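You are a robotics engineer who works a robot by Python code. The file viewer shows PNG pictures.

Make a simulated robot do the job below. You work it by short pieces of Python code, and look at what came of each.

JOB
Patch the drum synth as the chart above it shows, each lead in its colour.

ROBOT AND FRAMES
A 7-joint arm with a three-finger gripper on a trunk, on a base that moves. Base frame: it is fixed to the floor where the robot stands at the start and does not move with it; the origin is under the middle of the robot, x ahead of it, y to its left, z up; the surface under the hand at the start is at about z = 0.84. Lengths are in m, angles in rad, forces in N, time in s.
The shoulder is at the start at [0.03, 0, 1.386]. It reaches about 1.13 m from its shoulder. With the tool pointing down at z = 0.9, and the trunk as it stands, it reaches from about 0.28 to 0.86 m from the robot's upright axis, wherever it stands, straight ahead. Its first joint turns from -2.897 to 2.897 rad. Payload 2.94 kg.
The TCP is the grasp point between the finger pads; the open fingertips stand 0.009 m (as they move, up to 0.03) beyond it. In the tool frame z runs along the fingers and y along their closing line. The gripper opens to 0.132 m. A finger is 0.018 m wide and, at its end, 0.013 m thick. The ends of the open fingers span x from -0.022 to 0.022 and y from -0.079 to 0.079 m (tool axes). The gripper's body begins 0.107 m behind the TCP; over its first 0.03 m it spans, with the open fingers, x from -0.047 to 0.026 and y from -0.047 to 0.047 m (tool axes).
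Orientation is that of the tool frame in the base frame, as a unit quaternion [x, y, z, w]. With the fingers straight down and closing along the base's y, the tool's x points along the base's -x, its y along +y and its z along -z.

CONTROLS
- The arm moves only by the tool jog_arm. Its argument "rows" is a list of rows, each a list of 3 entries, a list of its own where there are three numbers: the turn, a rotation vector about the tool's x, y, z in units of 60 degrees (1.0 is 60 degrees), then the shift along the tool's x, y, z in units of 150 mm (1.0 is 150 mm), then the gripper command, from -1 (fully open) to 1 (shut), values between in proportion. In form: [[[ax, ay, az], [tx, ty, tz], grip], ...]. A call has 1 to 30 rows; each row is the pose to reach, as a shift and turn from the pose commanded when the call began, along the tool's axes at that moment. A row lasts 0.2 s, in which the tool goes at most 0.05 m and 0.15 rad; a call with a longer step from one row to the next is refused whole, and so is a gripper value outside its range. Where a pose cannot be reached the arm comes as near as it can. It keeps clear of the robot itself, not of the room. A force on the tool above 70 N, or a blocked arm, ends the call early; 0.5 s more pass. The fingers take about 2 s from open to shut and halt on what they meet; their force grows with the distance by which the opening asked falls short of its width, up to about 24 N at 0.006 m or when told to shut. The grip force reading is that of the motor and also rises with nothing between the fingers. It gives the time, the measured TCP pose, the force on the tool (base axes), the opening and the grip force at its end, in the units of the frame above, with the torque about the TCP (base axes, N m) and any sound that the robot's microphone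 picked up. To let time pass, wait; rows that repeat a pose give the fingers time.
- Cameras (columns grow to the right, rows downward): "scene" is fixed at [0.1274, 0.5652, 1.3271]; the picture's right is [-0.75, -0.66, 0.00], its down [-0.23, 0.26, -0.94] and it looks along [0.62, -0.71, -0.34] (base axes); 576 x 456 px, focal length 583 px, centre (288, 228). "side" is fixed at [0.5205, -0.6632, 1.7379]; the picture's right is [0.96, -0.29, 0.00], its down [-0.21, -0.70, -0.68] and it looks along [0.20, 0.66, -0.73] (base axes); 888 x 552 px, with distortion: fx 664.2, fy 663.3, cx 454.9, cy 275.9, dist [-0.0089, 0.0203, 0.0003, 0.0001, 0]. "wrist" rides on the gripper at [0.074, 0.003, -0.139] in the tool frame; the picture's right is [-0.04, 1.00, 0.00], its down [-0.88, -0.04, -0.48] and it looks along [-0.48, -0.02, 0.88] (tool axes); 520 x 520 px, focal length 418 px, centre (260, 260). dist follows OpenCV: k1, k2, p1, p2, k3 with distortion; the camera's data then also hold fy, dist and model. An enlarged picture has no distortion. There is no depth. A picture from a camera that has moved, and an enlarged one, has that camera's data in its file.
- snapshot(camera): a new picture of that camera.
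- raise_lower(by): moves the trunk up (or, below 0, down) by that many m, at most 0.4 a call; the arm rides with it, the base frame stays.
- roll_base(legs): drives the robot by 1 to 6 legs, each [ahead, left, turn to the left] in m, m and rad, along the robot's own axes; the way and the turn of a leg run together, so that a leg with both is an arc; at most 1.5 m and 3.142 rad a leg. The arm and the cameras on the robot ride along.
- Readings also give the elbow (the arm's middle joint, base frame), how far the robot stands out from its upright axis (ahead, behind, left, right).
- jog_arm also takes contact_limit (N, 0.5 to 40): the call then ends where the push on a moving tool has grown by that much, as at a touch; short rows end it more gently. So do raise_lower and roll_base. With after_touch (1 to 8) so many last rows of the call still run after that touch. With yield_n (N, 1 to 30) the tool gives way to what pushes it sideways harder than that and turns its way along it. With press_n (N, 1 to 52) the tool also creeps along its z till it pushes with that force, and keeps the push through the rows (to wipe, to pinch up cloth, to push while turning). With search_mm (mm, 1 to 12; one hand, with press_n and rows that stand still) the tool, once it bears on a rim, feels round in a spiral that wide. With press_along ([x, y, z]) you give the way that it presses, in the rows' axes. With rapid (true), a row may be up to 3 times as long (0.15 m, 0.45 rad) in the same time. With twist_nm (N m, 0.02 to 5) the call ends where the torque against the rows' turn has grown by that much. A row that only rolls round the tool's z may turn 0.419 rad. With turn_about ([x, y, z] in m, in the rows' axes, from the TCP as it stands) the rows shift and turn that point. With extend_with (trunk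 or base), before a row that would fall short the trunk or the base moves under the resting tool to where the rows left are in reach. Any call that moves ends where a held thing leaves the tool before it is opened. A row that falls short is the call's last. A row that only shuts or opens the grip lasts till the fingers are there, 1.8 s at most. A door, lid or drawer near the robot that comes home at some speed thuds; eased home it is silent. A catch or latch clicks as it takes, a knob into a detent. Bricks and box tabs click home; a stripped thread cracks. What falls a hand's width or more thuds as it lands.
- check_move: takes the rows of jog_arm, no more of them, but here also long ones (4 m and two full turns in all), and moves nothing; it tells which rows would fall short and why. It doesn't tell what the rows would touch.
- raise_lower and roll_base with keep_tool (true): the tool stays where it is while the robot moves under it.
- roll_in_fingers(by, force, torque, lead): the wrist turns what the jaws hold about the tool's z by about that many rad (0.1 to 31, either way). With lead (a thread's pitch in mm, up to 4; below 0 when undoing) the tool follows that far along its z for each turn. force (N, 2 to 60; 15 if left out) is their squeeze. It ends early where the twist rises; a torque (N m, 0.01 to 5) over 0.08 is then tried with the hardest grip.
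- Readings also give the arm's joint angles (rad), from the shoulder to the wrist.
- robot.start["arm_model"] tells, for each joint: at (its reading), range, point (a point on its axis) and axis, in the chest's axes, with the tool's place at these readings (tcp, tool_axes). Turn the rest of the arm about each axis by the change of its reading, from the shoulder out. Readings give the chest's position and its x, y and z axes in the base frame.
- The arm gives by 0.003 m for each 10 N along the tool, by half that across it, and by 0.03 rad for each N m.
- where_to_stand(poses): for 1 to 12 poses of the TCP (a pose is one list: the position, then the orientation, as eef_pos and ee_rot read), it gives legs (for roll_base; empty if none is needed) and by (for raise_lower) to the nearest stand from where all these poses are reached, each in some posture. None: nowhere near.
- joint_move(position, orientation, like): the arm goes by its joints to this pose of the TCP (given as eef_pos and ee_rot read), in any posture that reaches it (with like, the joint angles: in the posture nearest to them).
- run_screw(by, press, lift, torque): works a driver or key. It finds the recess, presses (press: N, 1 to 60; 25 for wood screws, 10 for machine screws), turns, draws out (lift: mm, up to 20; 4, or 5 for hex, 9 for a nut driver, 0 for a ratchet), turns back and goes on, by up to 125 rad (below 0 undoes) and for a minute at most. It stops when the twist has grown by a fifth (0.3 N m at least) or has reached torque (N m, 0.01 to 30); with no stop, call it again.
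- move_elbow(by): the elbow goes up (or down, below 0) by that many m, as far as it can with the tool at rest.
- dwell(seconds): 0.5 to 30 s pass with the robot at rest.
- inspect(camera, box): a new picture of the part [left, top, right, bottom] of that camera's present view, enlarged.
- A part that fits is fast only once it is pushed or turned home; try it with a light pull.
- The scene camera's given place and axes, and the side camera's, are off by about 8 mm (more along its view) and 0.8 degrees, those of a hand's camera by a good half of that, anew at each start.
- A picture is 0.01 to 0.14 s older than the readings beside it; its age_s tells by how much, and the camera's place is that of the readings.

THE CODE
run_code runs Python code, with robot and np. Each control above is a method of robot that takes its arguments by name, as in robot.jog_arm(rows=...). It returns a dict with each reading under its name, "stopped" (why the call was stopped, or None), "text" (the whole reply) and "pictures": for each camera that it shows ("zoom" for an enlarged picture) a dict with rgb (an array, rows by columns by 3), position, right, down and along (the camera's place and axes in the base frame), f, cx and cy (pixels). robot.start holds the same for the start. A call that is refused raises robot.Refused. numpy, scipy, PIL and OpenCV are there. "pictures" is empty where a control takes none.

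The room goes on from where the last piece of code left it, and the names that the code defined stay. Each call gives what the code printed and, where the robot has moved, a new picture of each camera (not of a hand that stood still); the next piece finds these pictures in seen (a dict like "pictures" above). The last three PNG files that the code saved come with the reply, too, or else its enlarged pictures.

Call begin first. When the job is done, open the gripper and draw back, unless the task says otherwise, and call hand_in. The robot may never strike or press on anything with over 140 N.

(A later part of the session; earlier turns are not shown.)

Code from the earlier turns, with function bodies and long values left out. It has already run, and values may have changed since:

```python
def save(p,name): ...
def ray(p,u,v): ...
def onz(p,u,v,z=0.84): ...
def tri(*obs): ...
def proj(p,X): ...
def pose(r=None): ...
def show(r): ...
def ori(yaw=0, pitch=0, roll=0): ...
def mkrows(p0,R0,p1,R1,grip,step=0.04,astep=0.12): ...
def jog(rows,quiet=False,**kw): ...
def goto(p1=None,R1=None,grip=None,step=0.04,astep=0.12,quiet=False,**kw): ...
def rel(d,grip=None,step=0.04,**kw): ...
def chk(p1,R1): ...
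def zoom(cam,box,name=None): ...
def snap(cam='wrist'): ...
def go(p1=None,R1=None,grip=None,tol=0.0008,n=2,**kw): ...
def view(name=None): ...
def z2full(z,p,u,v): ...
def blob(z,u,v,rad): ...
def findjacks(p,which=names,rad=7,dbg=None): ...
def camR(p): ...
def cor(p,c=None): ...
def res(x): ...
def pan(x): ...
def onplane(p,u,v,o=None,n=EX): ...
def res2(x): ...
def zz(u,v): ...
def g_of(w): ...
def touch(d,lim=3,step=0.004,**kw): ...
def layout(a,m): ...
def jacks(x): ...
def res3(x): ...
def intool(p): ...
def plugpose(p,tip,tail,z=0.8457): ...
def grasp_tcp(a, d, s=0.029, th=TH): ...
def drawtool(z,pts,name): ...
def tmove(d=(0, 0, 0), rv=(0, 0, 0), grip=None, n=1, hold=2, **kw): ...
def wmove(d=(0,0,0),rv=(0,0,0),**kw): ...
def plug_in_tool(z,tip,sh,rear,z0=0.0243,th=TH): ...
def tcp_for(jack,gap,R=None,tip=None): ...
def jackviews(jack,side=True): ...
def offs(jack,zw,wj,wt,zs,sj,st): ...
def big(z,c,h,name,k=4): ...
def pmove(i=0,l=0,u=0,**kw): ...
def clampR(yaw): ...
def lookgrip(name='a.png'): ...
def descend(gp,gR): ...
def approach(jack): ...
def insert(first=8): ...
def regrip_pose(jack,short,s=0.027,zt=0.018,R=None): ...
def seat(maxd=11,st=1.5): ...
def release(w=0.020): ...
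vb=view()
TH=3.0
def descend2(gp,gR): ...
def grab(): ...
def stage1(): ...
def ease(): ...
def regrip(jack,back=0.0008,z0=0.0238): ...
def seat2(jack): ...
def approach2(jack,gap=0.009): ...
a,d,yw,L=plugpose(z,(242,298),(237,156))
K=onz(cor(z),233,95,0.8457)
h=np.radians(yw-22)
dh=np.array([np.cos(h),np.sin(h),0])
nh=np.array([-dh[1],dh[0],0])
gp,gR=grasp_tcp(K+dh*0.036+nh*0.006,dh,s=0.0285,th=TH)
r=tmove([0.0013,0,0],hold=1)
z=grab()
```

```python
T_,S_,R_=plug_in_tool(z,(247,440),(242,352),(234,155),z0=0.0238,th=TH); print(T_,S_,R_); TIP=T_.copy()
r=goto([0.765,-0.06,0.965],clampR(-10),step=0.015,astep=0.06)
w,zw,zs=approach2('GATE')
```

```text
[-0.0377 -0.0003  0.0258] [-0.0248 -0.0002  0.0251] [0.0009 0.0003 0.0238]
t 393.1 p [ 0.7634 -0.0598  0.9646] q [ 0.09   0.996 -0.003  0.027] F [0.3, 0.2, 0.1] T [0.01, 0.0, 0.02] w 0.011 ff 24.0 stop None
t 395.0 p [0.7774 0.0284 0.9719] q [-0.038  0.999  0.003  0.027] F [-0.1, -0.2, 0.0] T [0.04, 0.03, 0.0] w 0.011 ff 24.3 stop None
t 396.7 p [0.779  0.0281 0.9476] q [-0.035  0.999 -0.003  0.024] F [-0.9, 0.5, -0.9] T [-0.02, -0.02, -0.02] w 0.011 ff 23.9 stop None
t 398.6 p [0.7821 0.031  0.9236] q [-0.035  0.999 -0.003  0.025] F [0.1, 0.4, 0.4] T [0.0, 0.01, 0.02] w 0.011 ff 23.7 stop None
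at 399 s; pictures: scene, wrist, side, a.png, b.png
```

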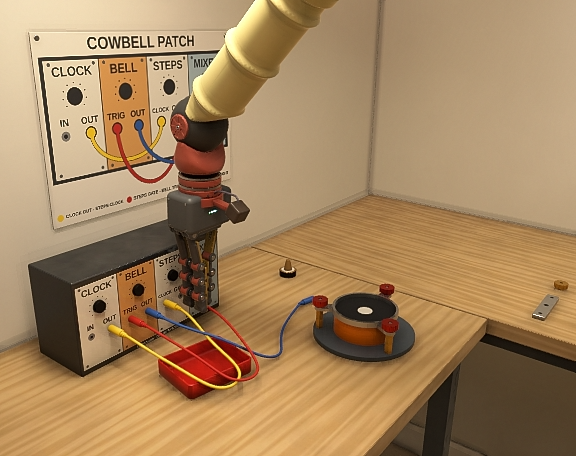

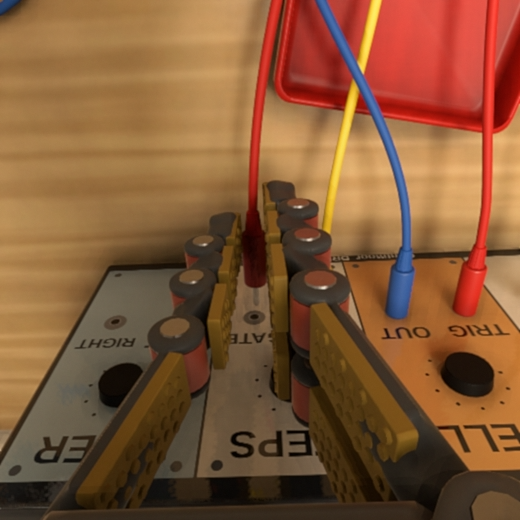

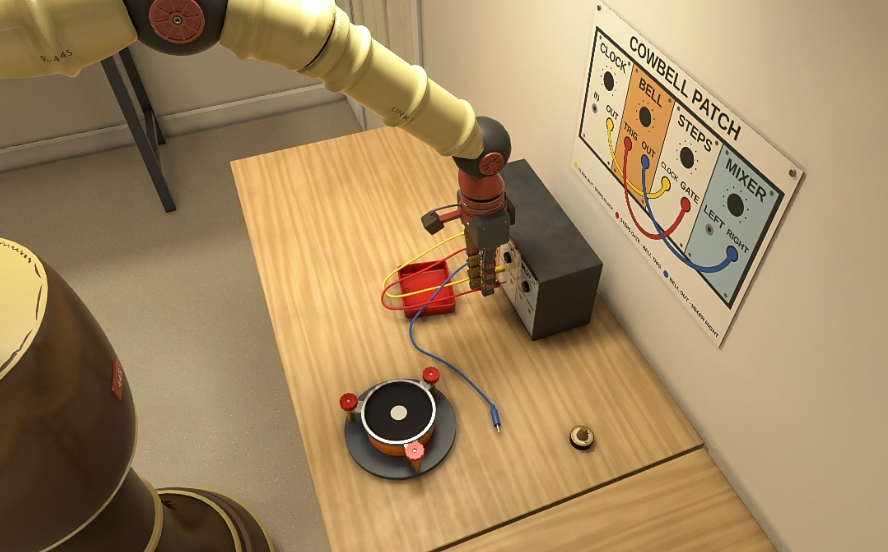

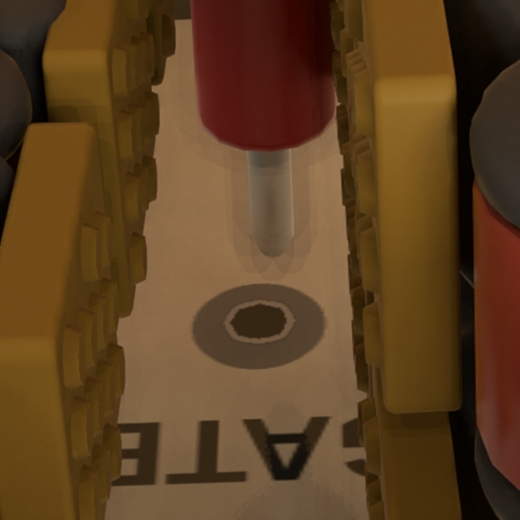

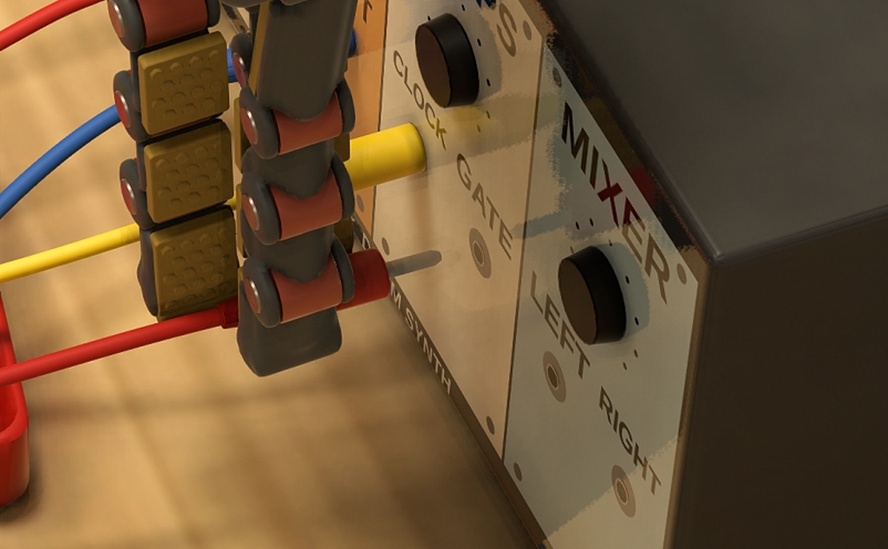

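```python
d=offs('GATE',zw,(259,321),(273,238),zs,(479,253),(435,259))*1000
r=pmove(-d[0]-3.5,-d[1],-d[2]+0.2,n=3,hold=3)
w,zw,zs=jackviews('GATE'); big(zs,(455,255),70,'b.png',5)
```

```text
tip - jack (in, left, up) mm [-9.2953  1.5441  0.4886] res [-0.5014 -1.3447  0.7591 -1.0076]
t 399.9 p [0.7876 0.0283 0.9219] q [-0.035  0.999 -0.001  0.025] F [-0.3, -0.4, -1.0] T [0.01, -0.02, -0.02] w 0.011 ff 23.4 stop None
at 400 s; pictures: scene, wrist, side, a.png, b.png
```

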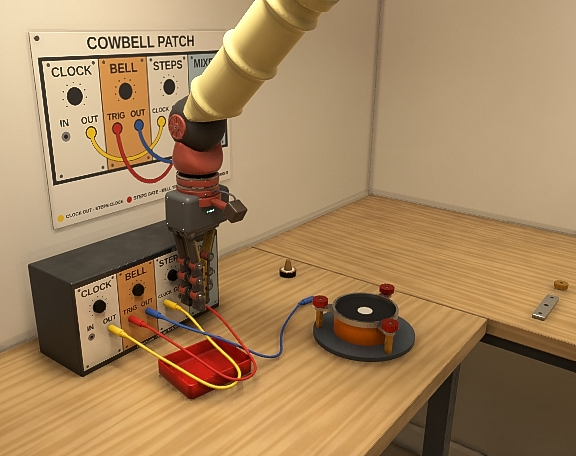

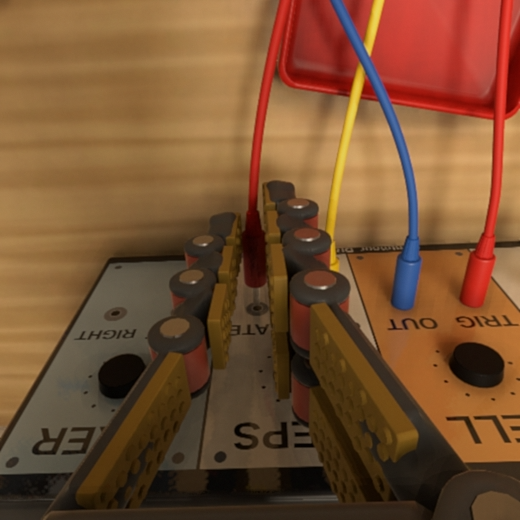

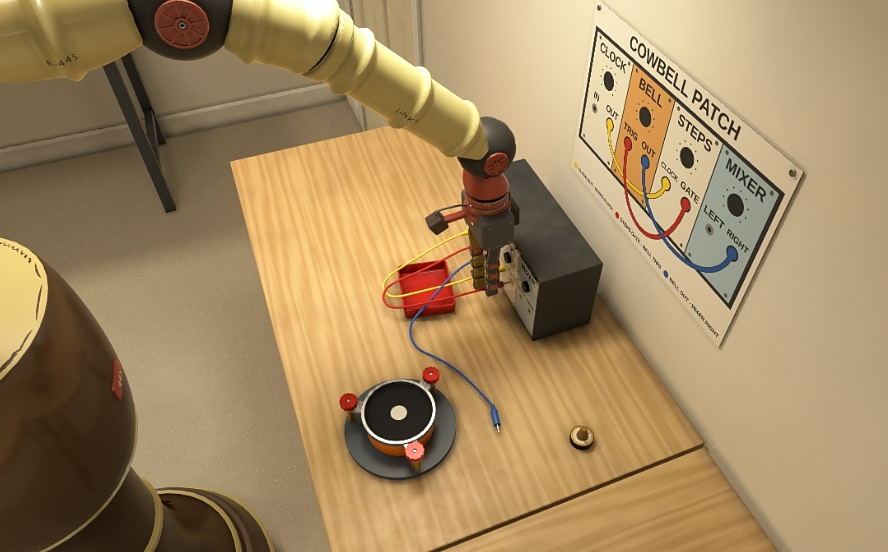

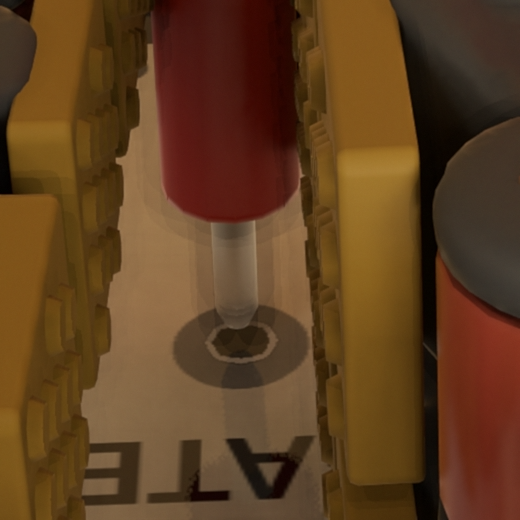

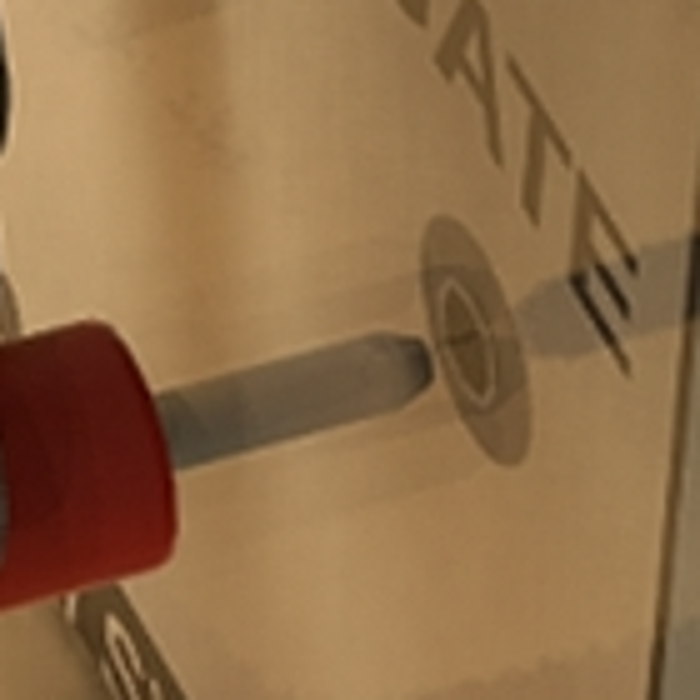

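```python
d=offs('GATE',zw,(241,342),(237,310),zs,(385+467/5,185+343/5),(385+395/5,185+370/5))*1000
r=pmove(0.5,-d[1],-d[2],n=1,hold=2)
r=pmove(8,0,0,n=8,hold=2,contact_limit=8)
if not r['stopped']:
    r=pmove(2.5,0,0,n=3,hold=2)
w,zw,zs=jackviews('GATE')
```

```text
tip - jack (in, left, up) mm [-3.3387 -0.2    -0.0639] res [-0.1729 -0.4825  0.2752 -0.3559]
t 400.6 p [0.7876 0.0283 0.9218] q [-0.035  0.999 -0.001  0.025] F [0.6, 0.8, 0.0] T [-0.01, -0.04, 0.01] w 0.011 ff 23.5 stop None
t 402.8 p [0.7943 0.0287 0.9218] q [-0.037  0.999 -0.001  0.023] F [-3.5, 2.0, 2.0] T [0.02, 0.0, 0.08] w 0.011 ff 24.0 stop None
t 403.9 p [0.7988 0.0303 0.9227] q [-0.037  0.999 -0.001  0.023] F [-4.9, 2.2, 1.8] T [0.04, 0.04, 0.1] w 0.011 ff 23.8 stop None
at 404 s; pictures: scene, wrist, side, a.png, b.png
```

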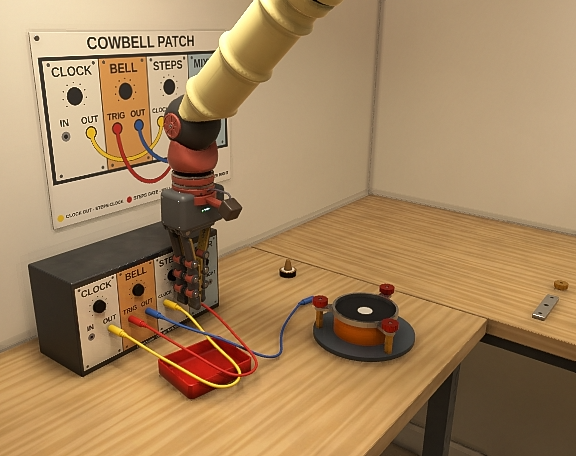

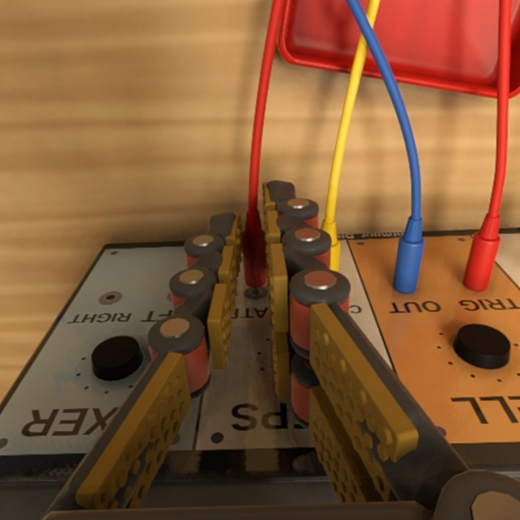

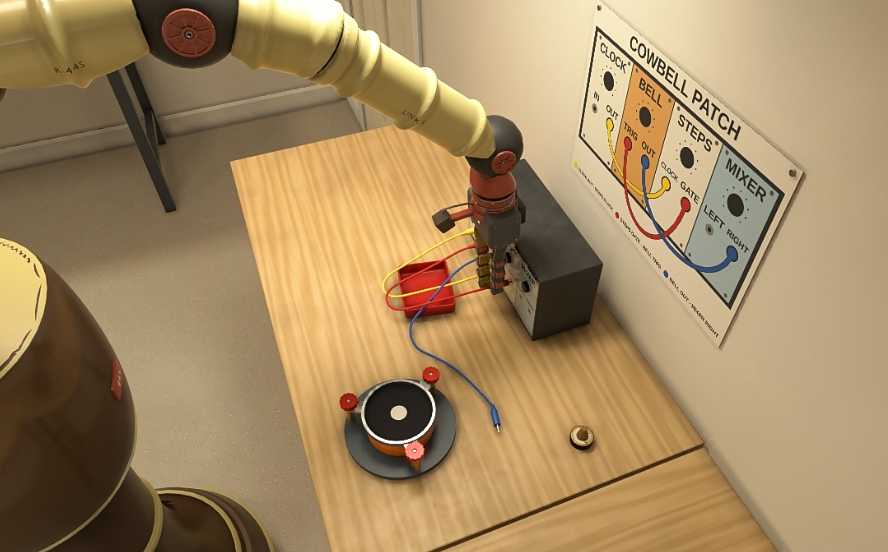

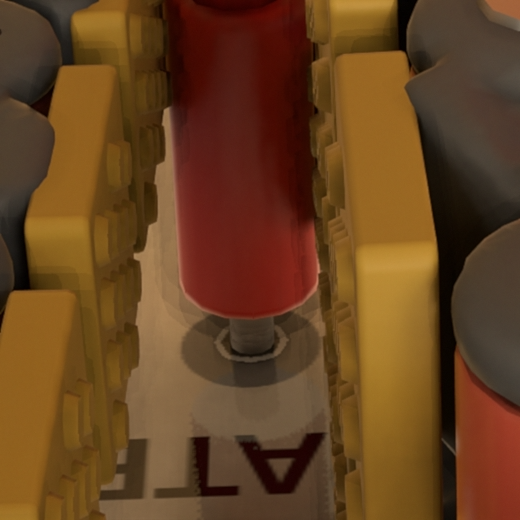

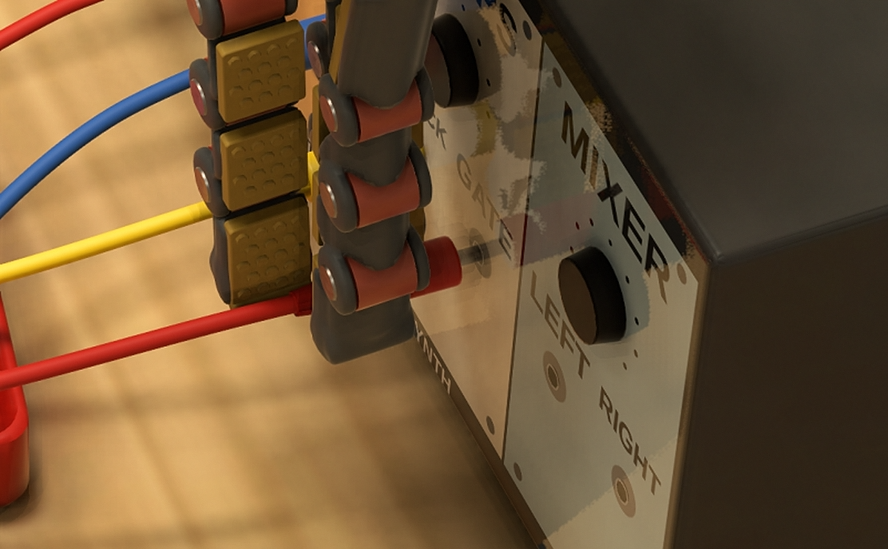

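```python
regrip('GATE',back=0.0008)
```

```text
t 404.8 p [0.7988 0.0303 0.9227] q [-0.037  0.999 -0.002  0.023] F [1.5, 1.3, -2.4] T [0.04, 0.05, 0.1] w 0.011 ff 23.9 stop None
t 406.4 p [0.7975 0.0288 0.9231] q [-0.037  0.999 -0.002  0.023] F [-0.3, 1.3, -0.8] T [-0.03, -0.04, -0.02] w 0.0174 ff 0.0 stop None
t 408.0 p [0.7938 0.0277 0.9166] q [-0.036  0.996  0.003  0.085] F [-0.4, 0.0, -0.3] T [0.05, -0.01, 0.01] w 0.0174 ff 0.0 stop None
at 408 s; pictures: scene, wrist, side, a.png, b.png
```

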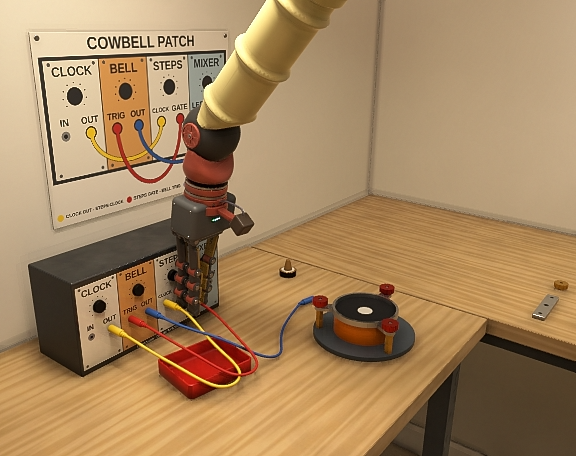

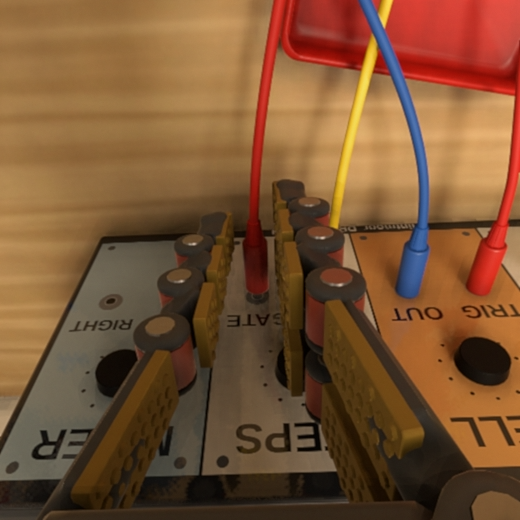

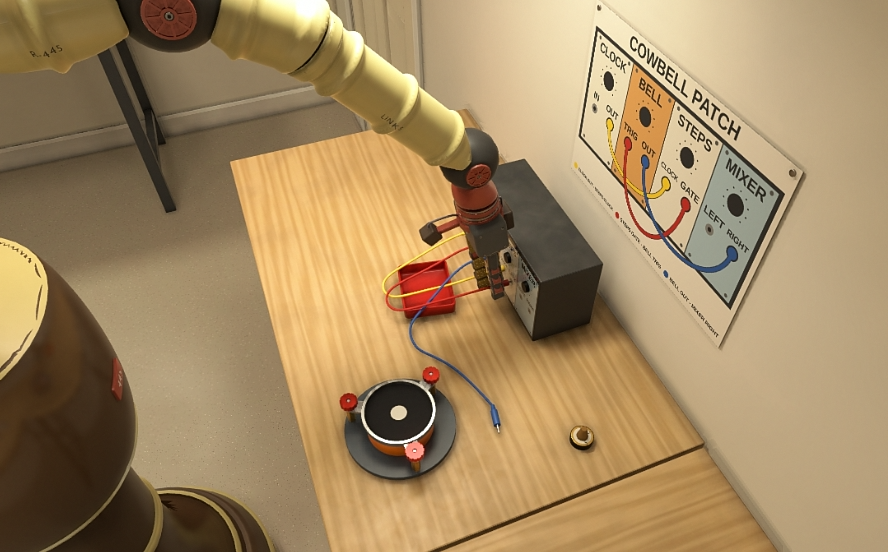

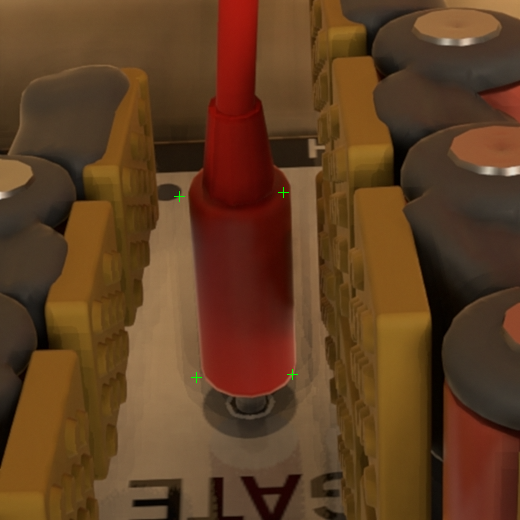

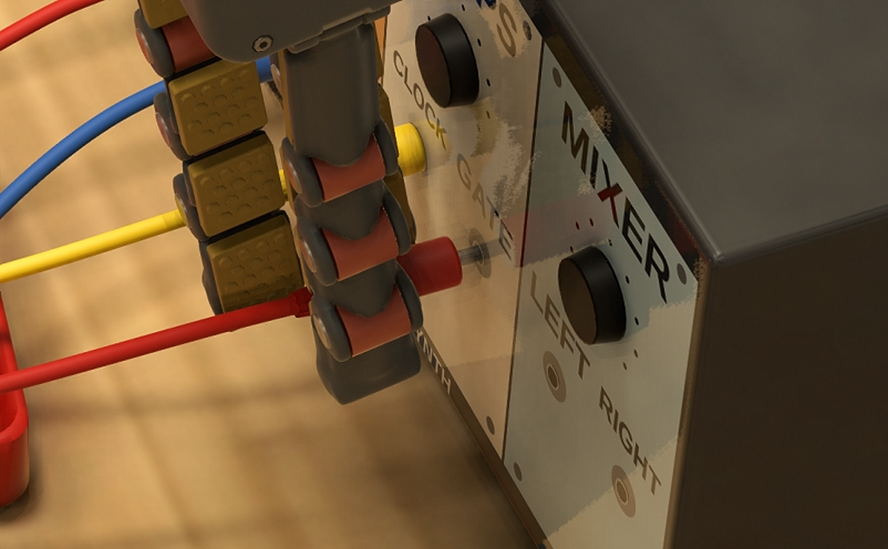

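```python
seat.__defaults__=(14,1.5)
r=pmove(0.3,0.7,0.3,hold=1)
w,zw,zs=seat2('GATE')
```

```text
t 408.5 p [0.7941 0.0292 0.9164] q [-0.036  0.996  0.003  0.085] F [-0.8, 0.3, 0.1] T [0.01, 0.0, 0.02] w 0.0174 ff 0.0 stop None
t 410.7 p [0.7945 0.0295 0.9164] q [-0.037  0.996  0.003  0.084] F [-1.1, 0.3, -0.9] T [0.03, 0.02, -0.01] w 0.0107 ff 24.1 stop None
t 411.6 p [0.7945 0.0295 0.9164] q [-0.038  0.996  0.003  0.084] F [-2.8, 0.6, -0.3] T [0.01, 0.03, 0.02] w 0.0107 ff 23.6 stop None
t 412.5 p [0.7948 0.0291 0.9167] q [-0.038  0.996  0.003  0.082] F [-7.3, 1.2, 0.3] T [-0.02, 0.11, 0.08] w 0.0107 ff 24.1 stop None
t 413.4 p [0.7968 0.0301 0.9168] q [-0.037  0.996  0.002  0.082] F [-8.5, -0.8, 2.3] T [0.02, 0.06, 0.05] w 0.0107 ff 24.1 stop None
t 414.3 p [0.798  0.0292 0.9146] q [-0.037  0.996  0.002  0.082] F [-9.9, 0.3, 2.0] T [0.01, 0.07, 0.04] w 0.0107 ff 23.9 stop None
t 415.2 p [0.7967 0.0297 0.9153] q [-0.036  0.996  0.001  0.079] F [-11.9, -0.9, 3.3] T [-0.01, 0.11, -0.03] w 0.0107 ff 23.2 stop None
t 416.1 p [0.7997 0.03   0.9153] q [-0.036  0.996  0.001  0.078] F [-9.4, -1.0, 0.3] T [0.0, 0.17, 0.03] w 0.0107 ff 24.3 stop None
t 417.0 p [0.8002 0.03   0.9153] q [-0.036  0.996  0.001  0.078] F [-10.6, -1.4, 0.0] T [-0.03, 0.22, -0.02] w 0.0107 ff 24.2 stop None
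   >> heard: snap
t 417.7 p [0.8009 0.0296 0.9154] q [-0.037  0.996  0.003  0.078] F [-11.7, 0.9, 0.6] T [0.03, 0.23, 0.07] w 0.0107 ff 24.5 stop None
pushed 10.5 snapped True
t 418.8 p [0.801  0.0295 0.9155] q [-0.037  0.996  0.003  0.077] F [-14.6, 0.2, 0.7] T [0.0, 0.23, 0.09] w 0.0107 ff 24.0 stop None
at 419 s; pictures: scene, wrist, side, a.png, b.png
```

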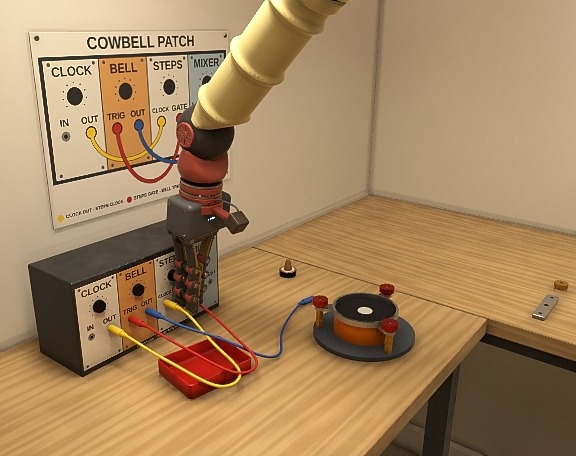

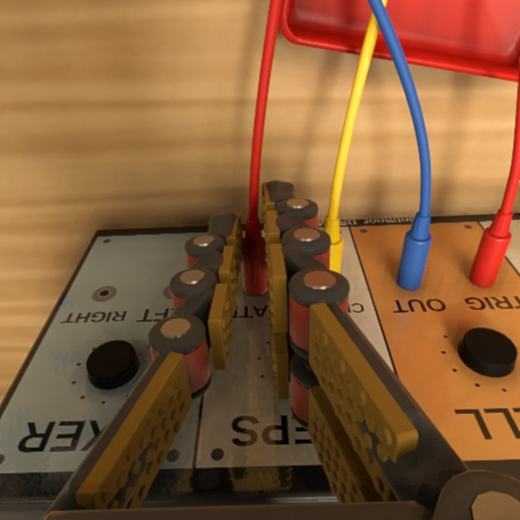

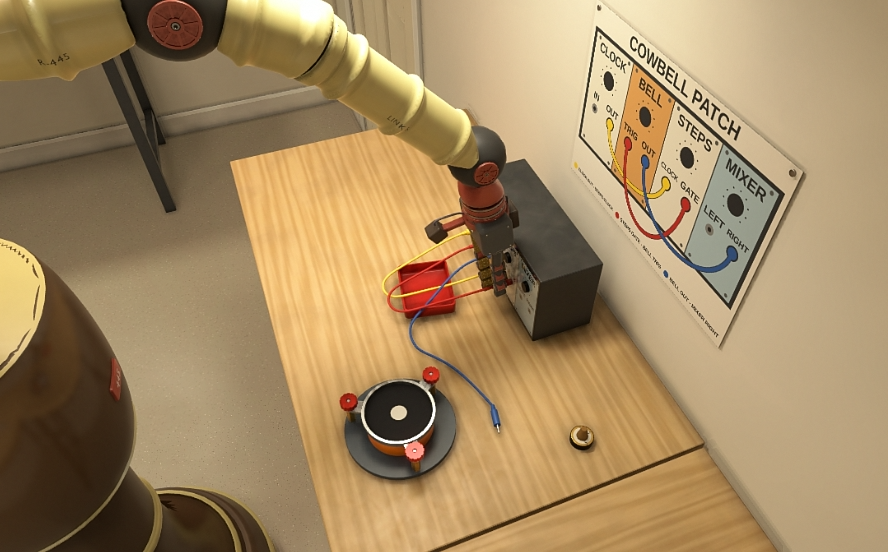

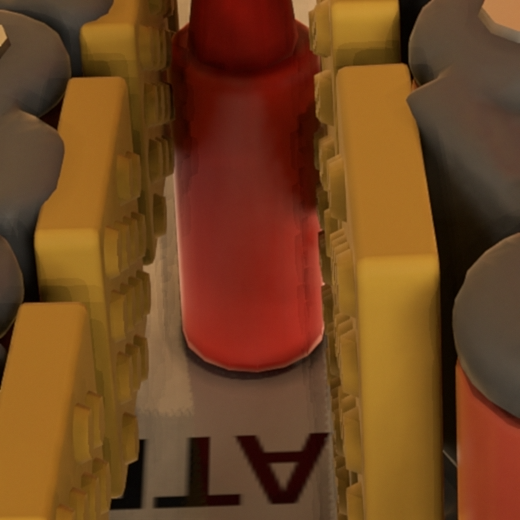

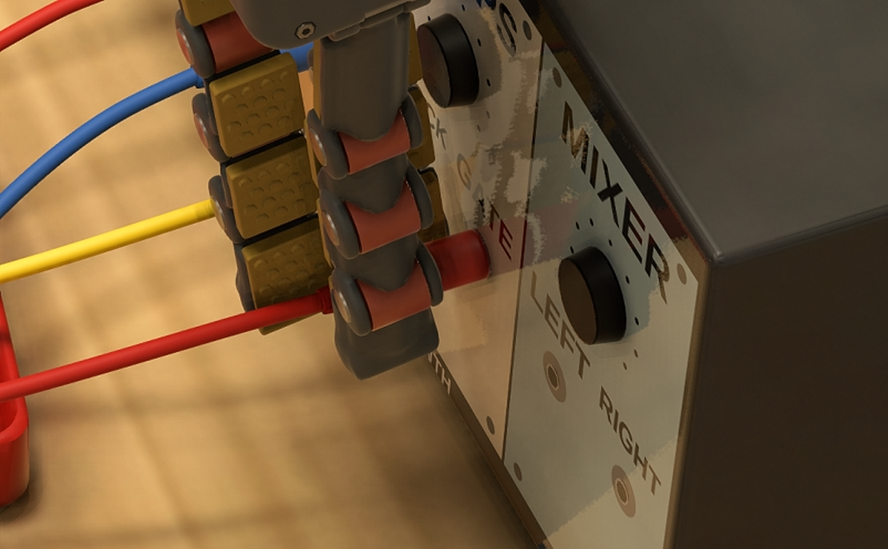

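```python
release(0.018)
w,zw,zs=jackviews('GATE')
a,d,yw,L=plugpose(dict(cor(vb)),(0,0),(1,1)) if False else (None,)*4
r=goto([0.745,-0.08,0.99],clampR(-45),grip=g_of(0.032))
r=go([0.728,-0.165,0.915],clampR(-90),tol=0.003,n=1,step=0.025)
z=zoom('wrist',[180,140,340,300],'c.png')
```

```text
t 421.5 p [0.8003 0.0296 0.9147] q [-0.037  0.996  0.002  0.082] F [-0.8, 1.0, -0.3] T [0.0, 0.15, 0.0] w 0.0107 ff 23.8 stop None
t 423.1 p [0.802  0.0301 0.919 ] q [-0.037  0.996  0.004  0.085] F [-1.7, -0.1, 1.0] T [-0.03, -0.01, -0.01] w 0.0172 ff 0.0 stop None
t 424.3 p [0.7988 0.0295 0.9489] q [-0.036  0.996  0.003  0.086] F [-0.4, 0.2, 0.2] T [-0.01, 0.03, 0.02] w 0.0172 ff 0.1 stop None
t 425.7 p [0.759  0.0275 1.0001] q [-0.037  0.996  0.004  0.084] F [0.1, 0.1, 0.4] T [-0.02, -0.01, -0.02] w 0.0172 ff 0.1 stop None
t 427.9 p [ 0.7415 -0.0829  0.99  ] q [ 0.385  0.922 -0.013  0.023] F [-0.7, -0.4, 0.2] T [-0.01, -0.01, 0.01] w 0.0313 ff 0.0 stop None
t 431.5 p [ 0.7282 -0.1653  0.9161] q [ 0.707  0.706 -0.018  0.018] F [-0.4, -0.4, -0.5] T [0.01, -0.03, -0.02] w 0.0313 ff 0.1 stop None
at 431 s; pictures: scene, wrist, side, a.png, b.png, c.png
```

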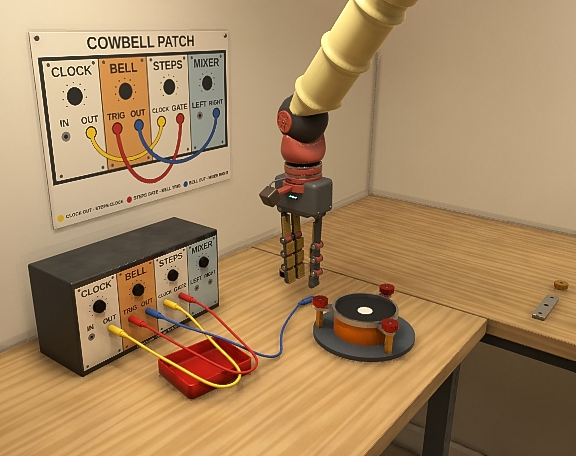

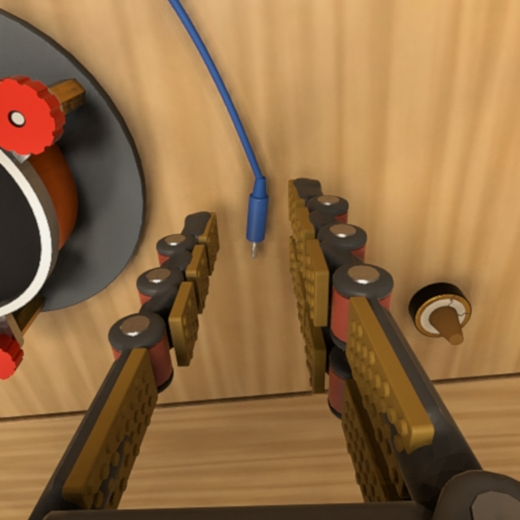

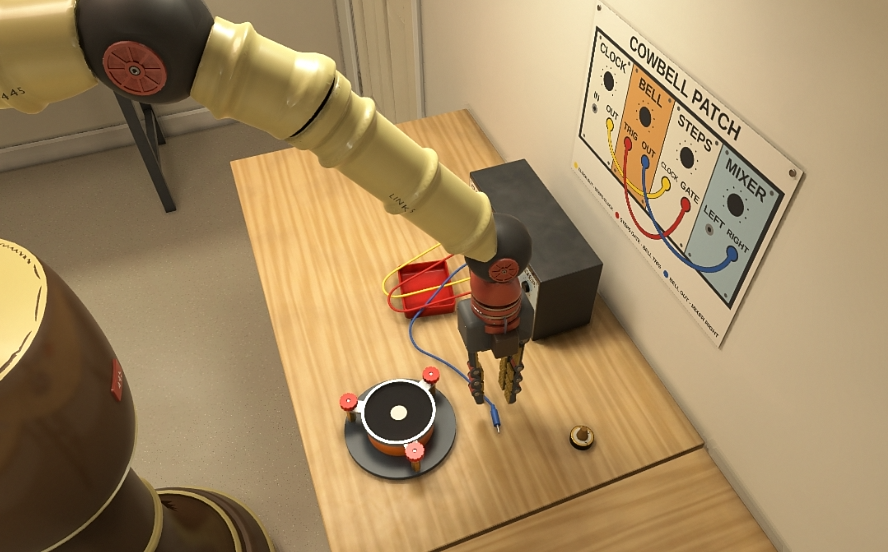

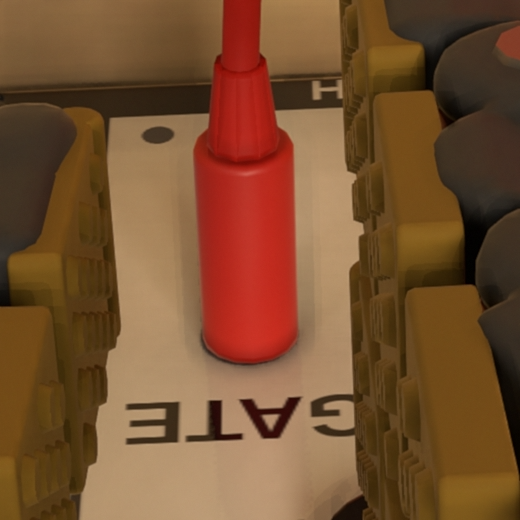

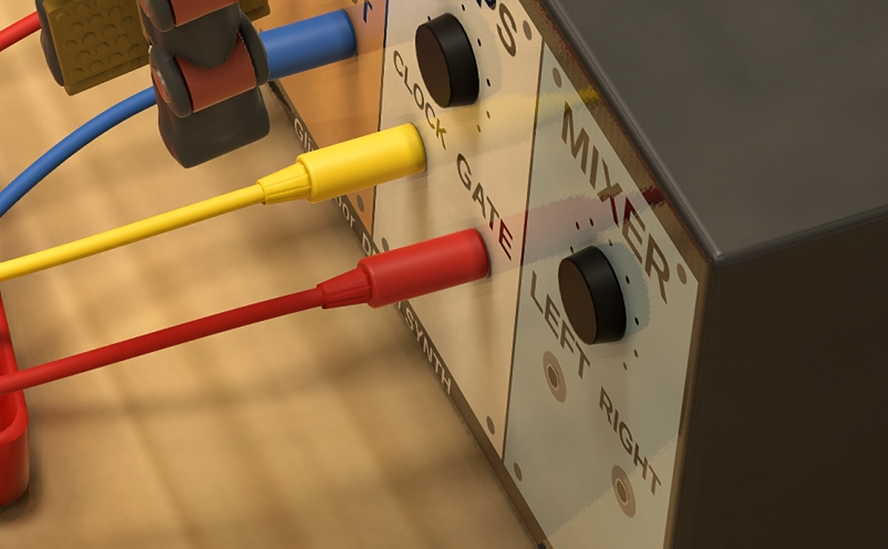

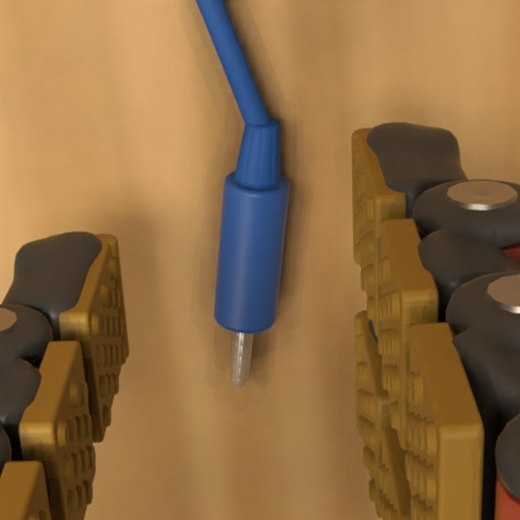

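```python
a,d,yw,L=plugpose(z,(246,319),(257,183)); print(a,yw,L)
gp,gR=grasp_tcp(a,d,s=0.0285,th=TH); print(gp)
z=descend2(gp,gR)
```

```text
[ 0.7284 -0.1923  0.8457] -97.1649846338618 0.02522020155057696
[ 0.7321 -0.1628  0.8708]
t 433.2 p [ 0.7304 -0.1619  0.8901] q [ 0.75   0.66  -0.021  0.019] F [0.8, 0.0, 1.1] T [0.0, 0.0, 0.0] w 0.0314 ff 0.0 stop None
t 435.0 p [ 0.732  -0.1614  0.8732] q [ 0.75   0.66  -0.021  0.019] F [0.0, -0.2, -0.5] T [0.0, 0.04, 0.02] w 0.0311 ff 0.1 stop None
at 435 s; pictures: scene, wrist, side, a.png
```

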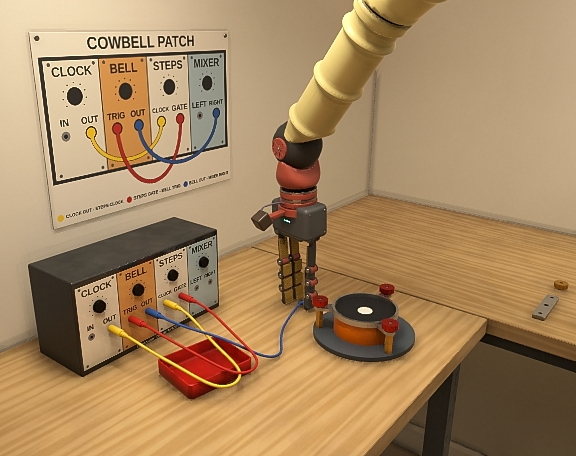

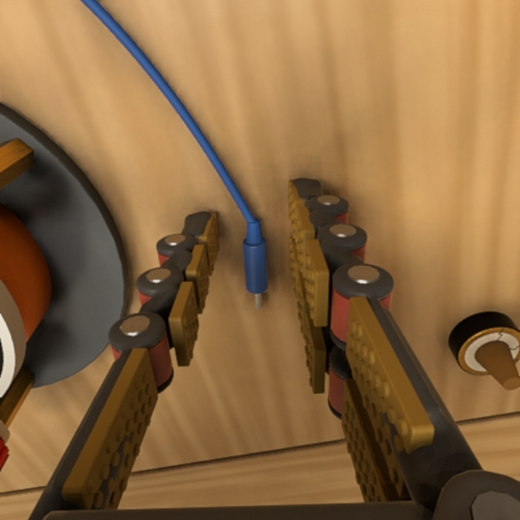

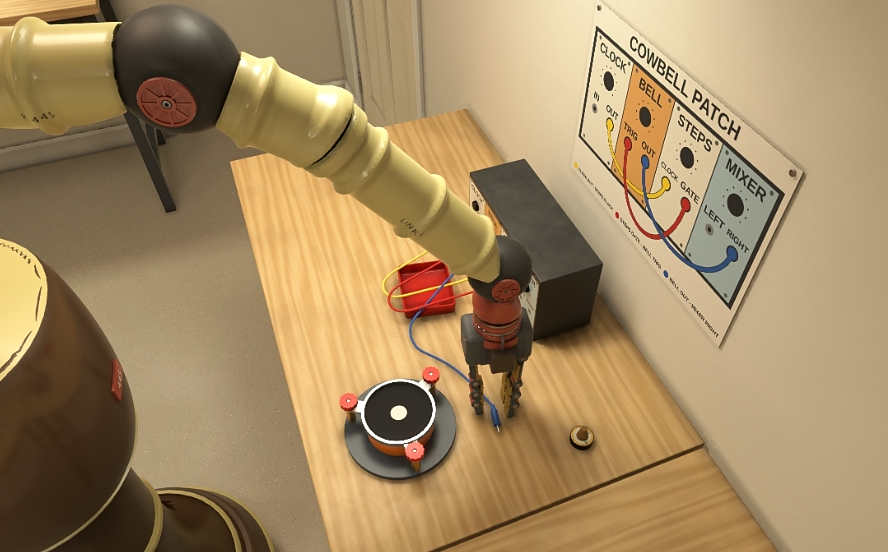

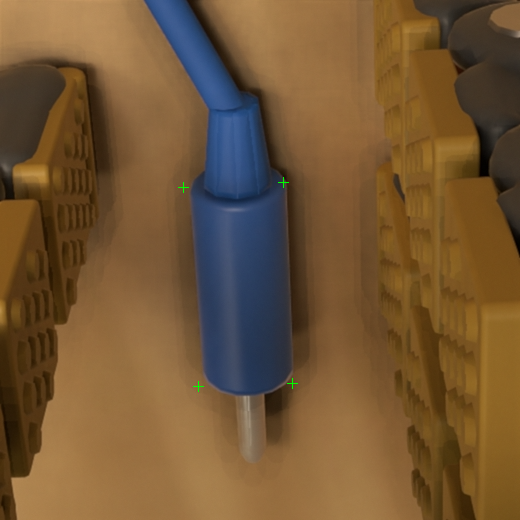

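```python
r=tmove([-0.0026,0.0003,0.001],hold=2)
z=grab()
```

```text
t 435.7 p [ 0.7322 -0.1642  0.8731] q [ 0.75   0.66  -0.021  0.019] F [-0.7, 0.3, 0.2] T [0.04, 0.02, -0.01] w 0.0311 ff 0.1 stop None
t 441.3 p [ 0.7318 -0.1638  0.8695] q [ 0.75   0.66  -0.021  0.019] F [-0.3, 0.8, 2.6] T [0.1, -0.06, 0.0] w 0.0174 ff 0.0 stop None
steps 4 [0.33, 0.52, 2.42]
t 443.6 p [ 0.7313 -0.1643  0.8691] q [ 0.75   0.66  -0.021  0.019] F [0.2, 0.4, -0.2] T [0.01, 0.01, 0.03] w 0.0107 ff 23.7 stop None
t 445.0 p [ 0.7301 -0.1652  0.8981] q [ 0.75   0.66  -0.021  0.018] F [0.3, 0.9, -0.6] T [-0.03, 0.0, -0.02] w 0.0107 ff 24.1 stop None
at 445 s; pictures: scene, wrist, side, a.png, b.png
```

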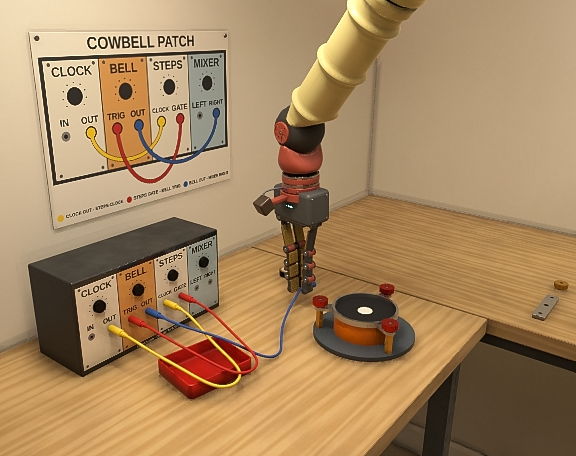

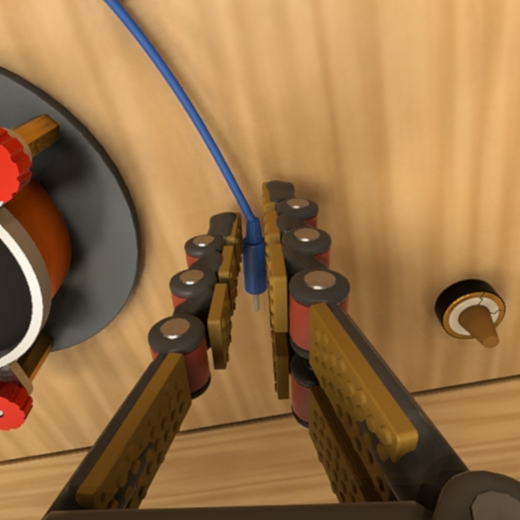

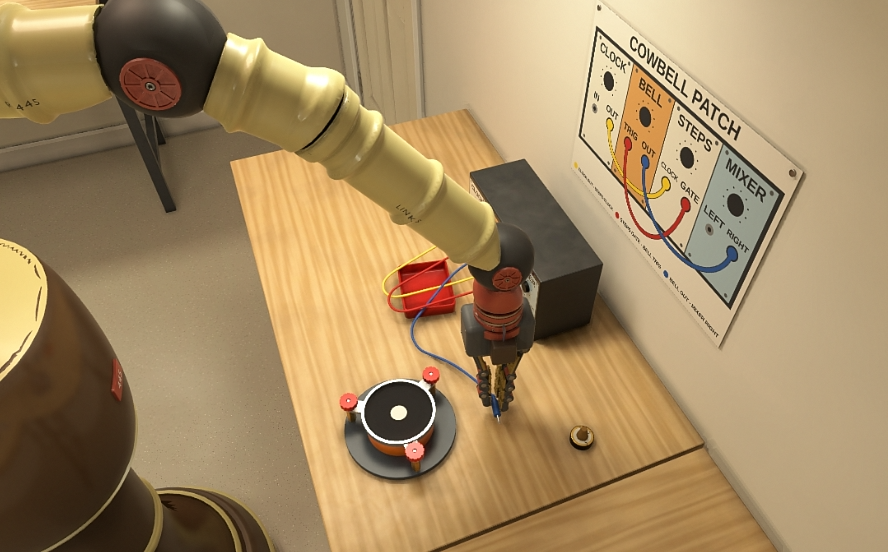

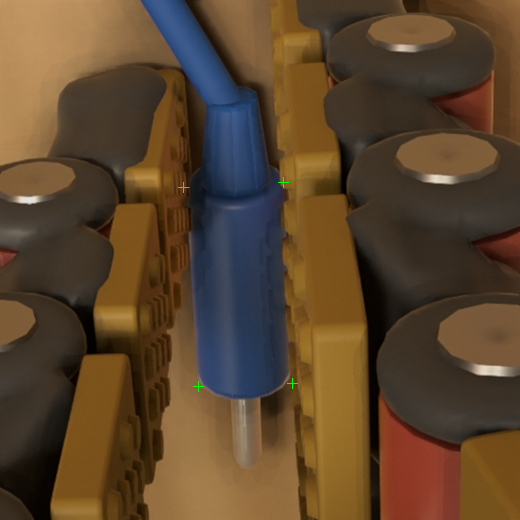

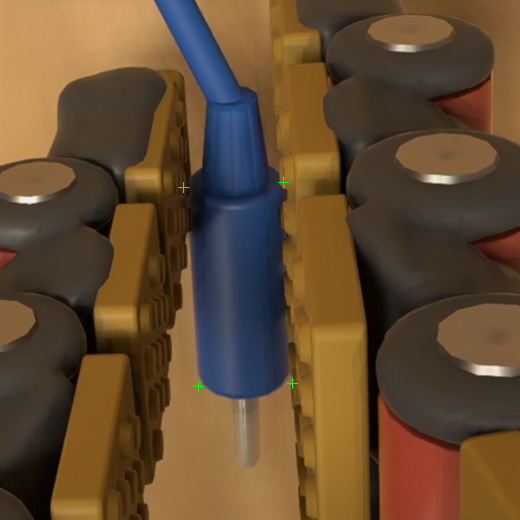

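```python
T_,S_,R_=plug_in_tool(z,(247,465),(243,378),(235,184),z0=0.0235,th=TH); print(T_,S_,R_); TIP=T_.copy()
r=goto([0.755,-0.13,0.935],clampR(-55),step=0.015,astep=0.06)
r=goto([0.772,-0.075,0.955],clampR(-15),step=0.015,astep=0.06)
w,zw,zs=approach2('RIGHT')
```

```text
[-0.0412 -0.0005  0.0257] [-0.0283 -0.0003  0.025 ] [-0.0025  0.0002  0.0236]
t 447.9 p [ 0.7566 -0.129   0.9358] q [ 0.464  0.886 -0.01   0.022] F [-0.3, -0.5, 0.4] T [-0.02, 0.03, 0.0] w 0.0107 ff 23.7 stop None
t 451.4 p [ 0.7714 -0.0748  0.9556] q [ 0.128  0.991 -0.004  0.026] F [-0.5, -0.7, -0.1] T [0.03, 0.02, -0.02] w 0.0107 ff 23.6 stop None
t 453.2 p [ 0.7798 -0.0399  0.9734] q [-0.038  0.999 -0.001  0.027] F [0.5, 0.4, 0.2] T [-0.01, 0.01, 0.01] w 0.0107 ff 23.9 stop None
t 454.8 p [ 0.7815 -0.0396  0.9474] q [-0.037  0.999  0.001  0.026] F [-0.5, -0.3, 0.4] T [-0.01, 0.01, 0.0] w 0.0107 ff 24.0 stop None
t 456.8 p [ 0.7832 -0.0408  0.9208] q [-0.037  0.999  0.001  0.026] F [0.5, 0.3, 0.4] T [0.02, -0.01, -0.03] w 0.0107 ff 23.8 stop None
at 457 s; pictures: scene, wrist, side, a.png, b.png
```

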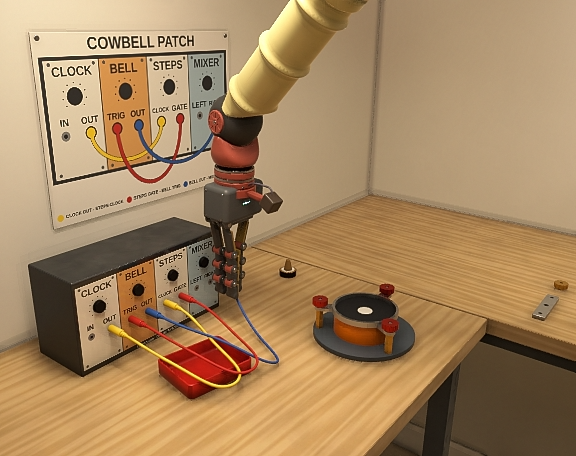

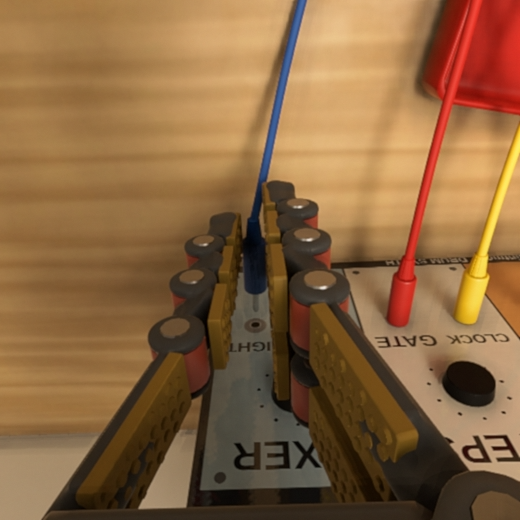

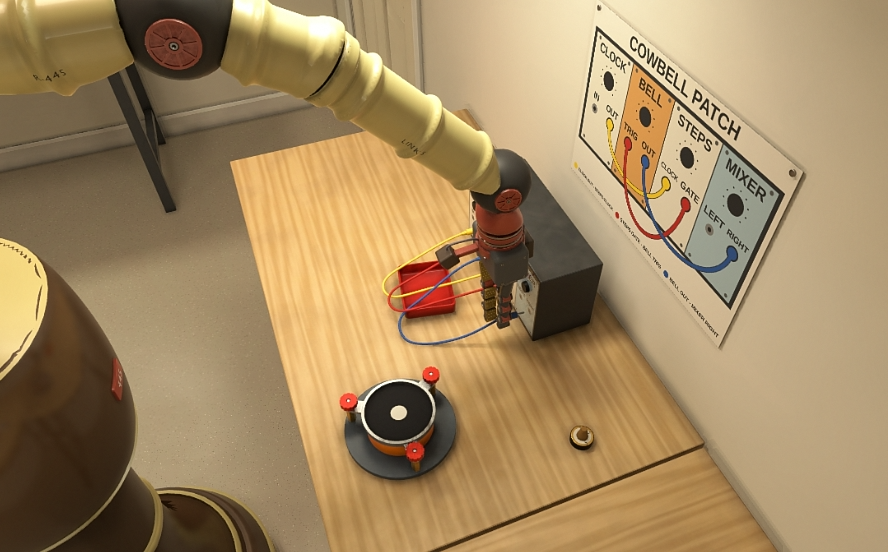

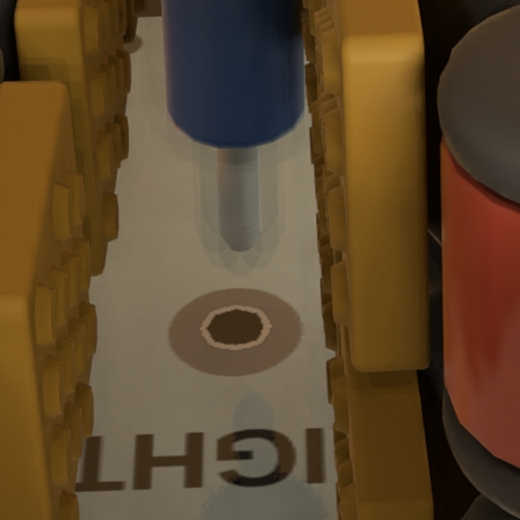

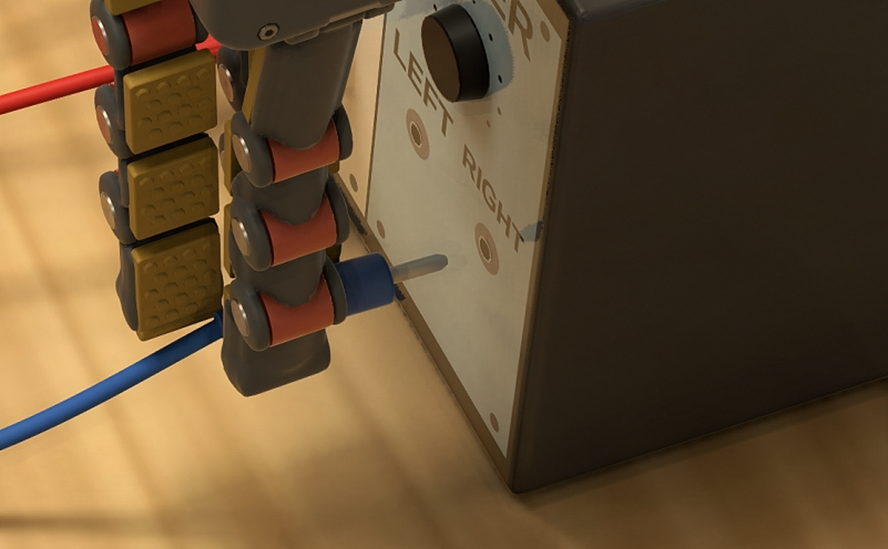

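```python
d=offs('RIGHT',zw,(236,327),(240,233),zs,(485,249),(441,262))*1000
r=pmove(-d[0]-3.5,-d[1],-d[2]+0.2,n=3,hold=3)
w,zw,zs=jackviews('RIGHT'); big(zs,(455,255),70,'b.png',5)
```

```text
tip - jack (in, left, up) mm [-9.3213  0.7097 -0.7752] res [-0.2503 -0.5652  0.2901 -0.4321]
t 458.1 p [ 0.7896 -0.0405  0.9215] q [-0.037  0.999  0.002  0.026] F [-0.7, 0.1, -0.9] T [0.02, 0.02, 0.02] w 0.0107 ff 23.6 stop None
at 458 s; pictures: scene, wrist, side, a.png, b.png
```

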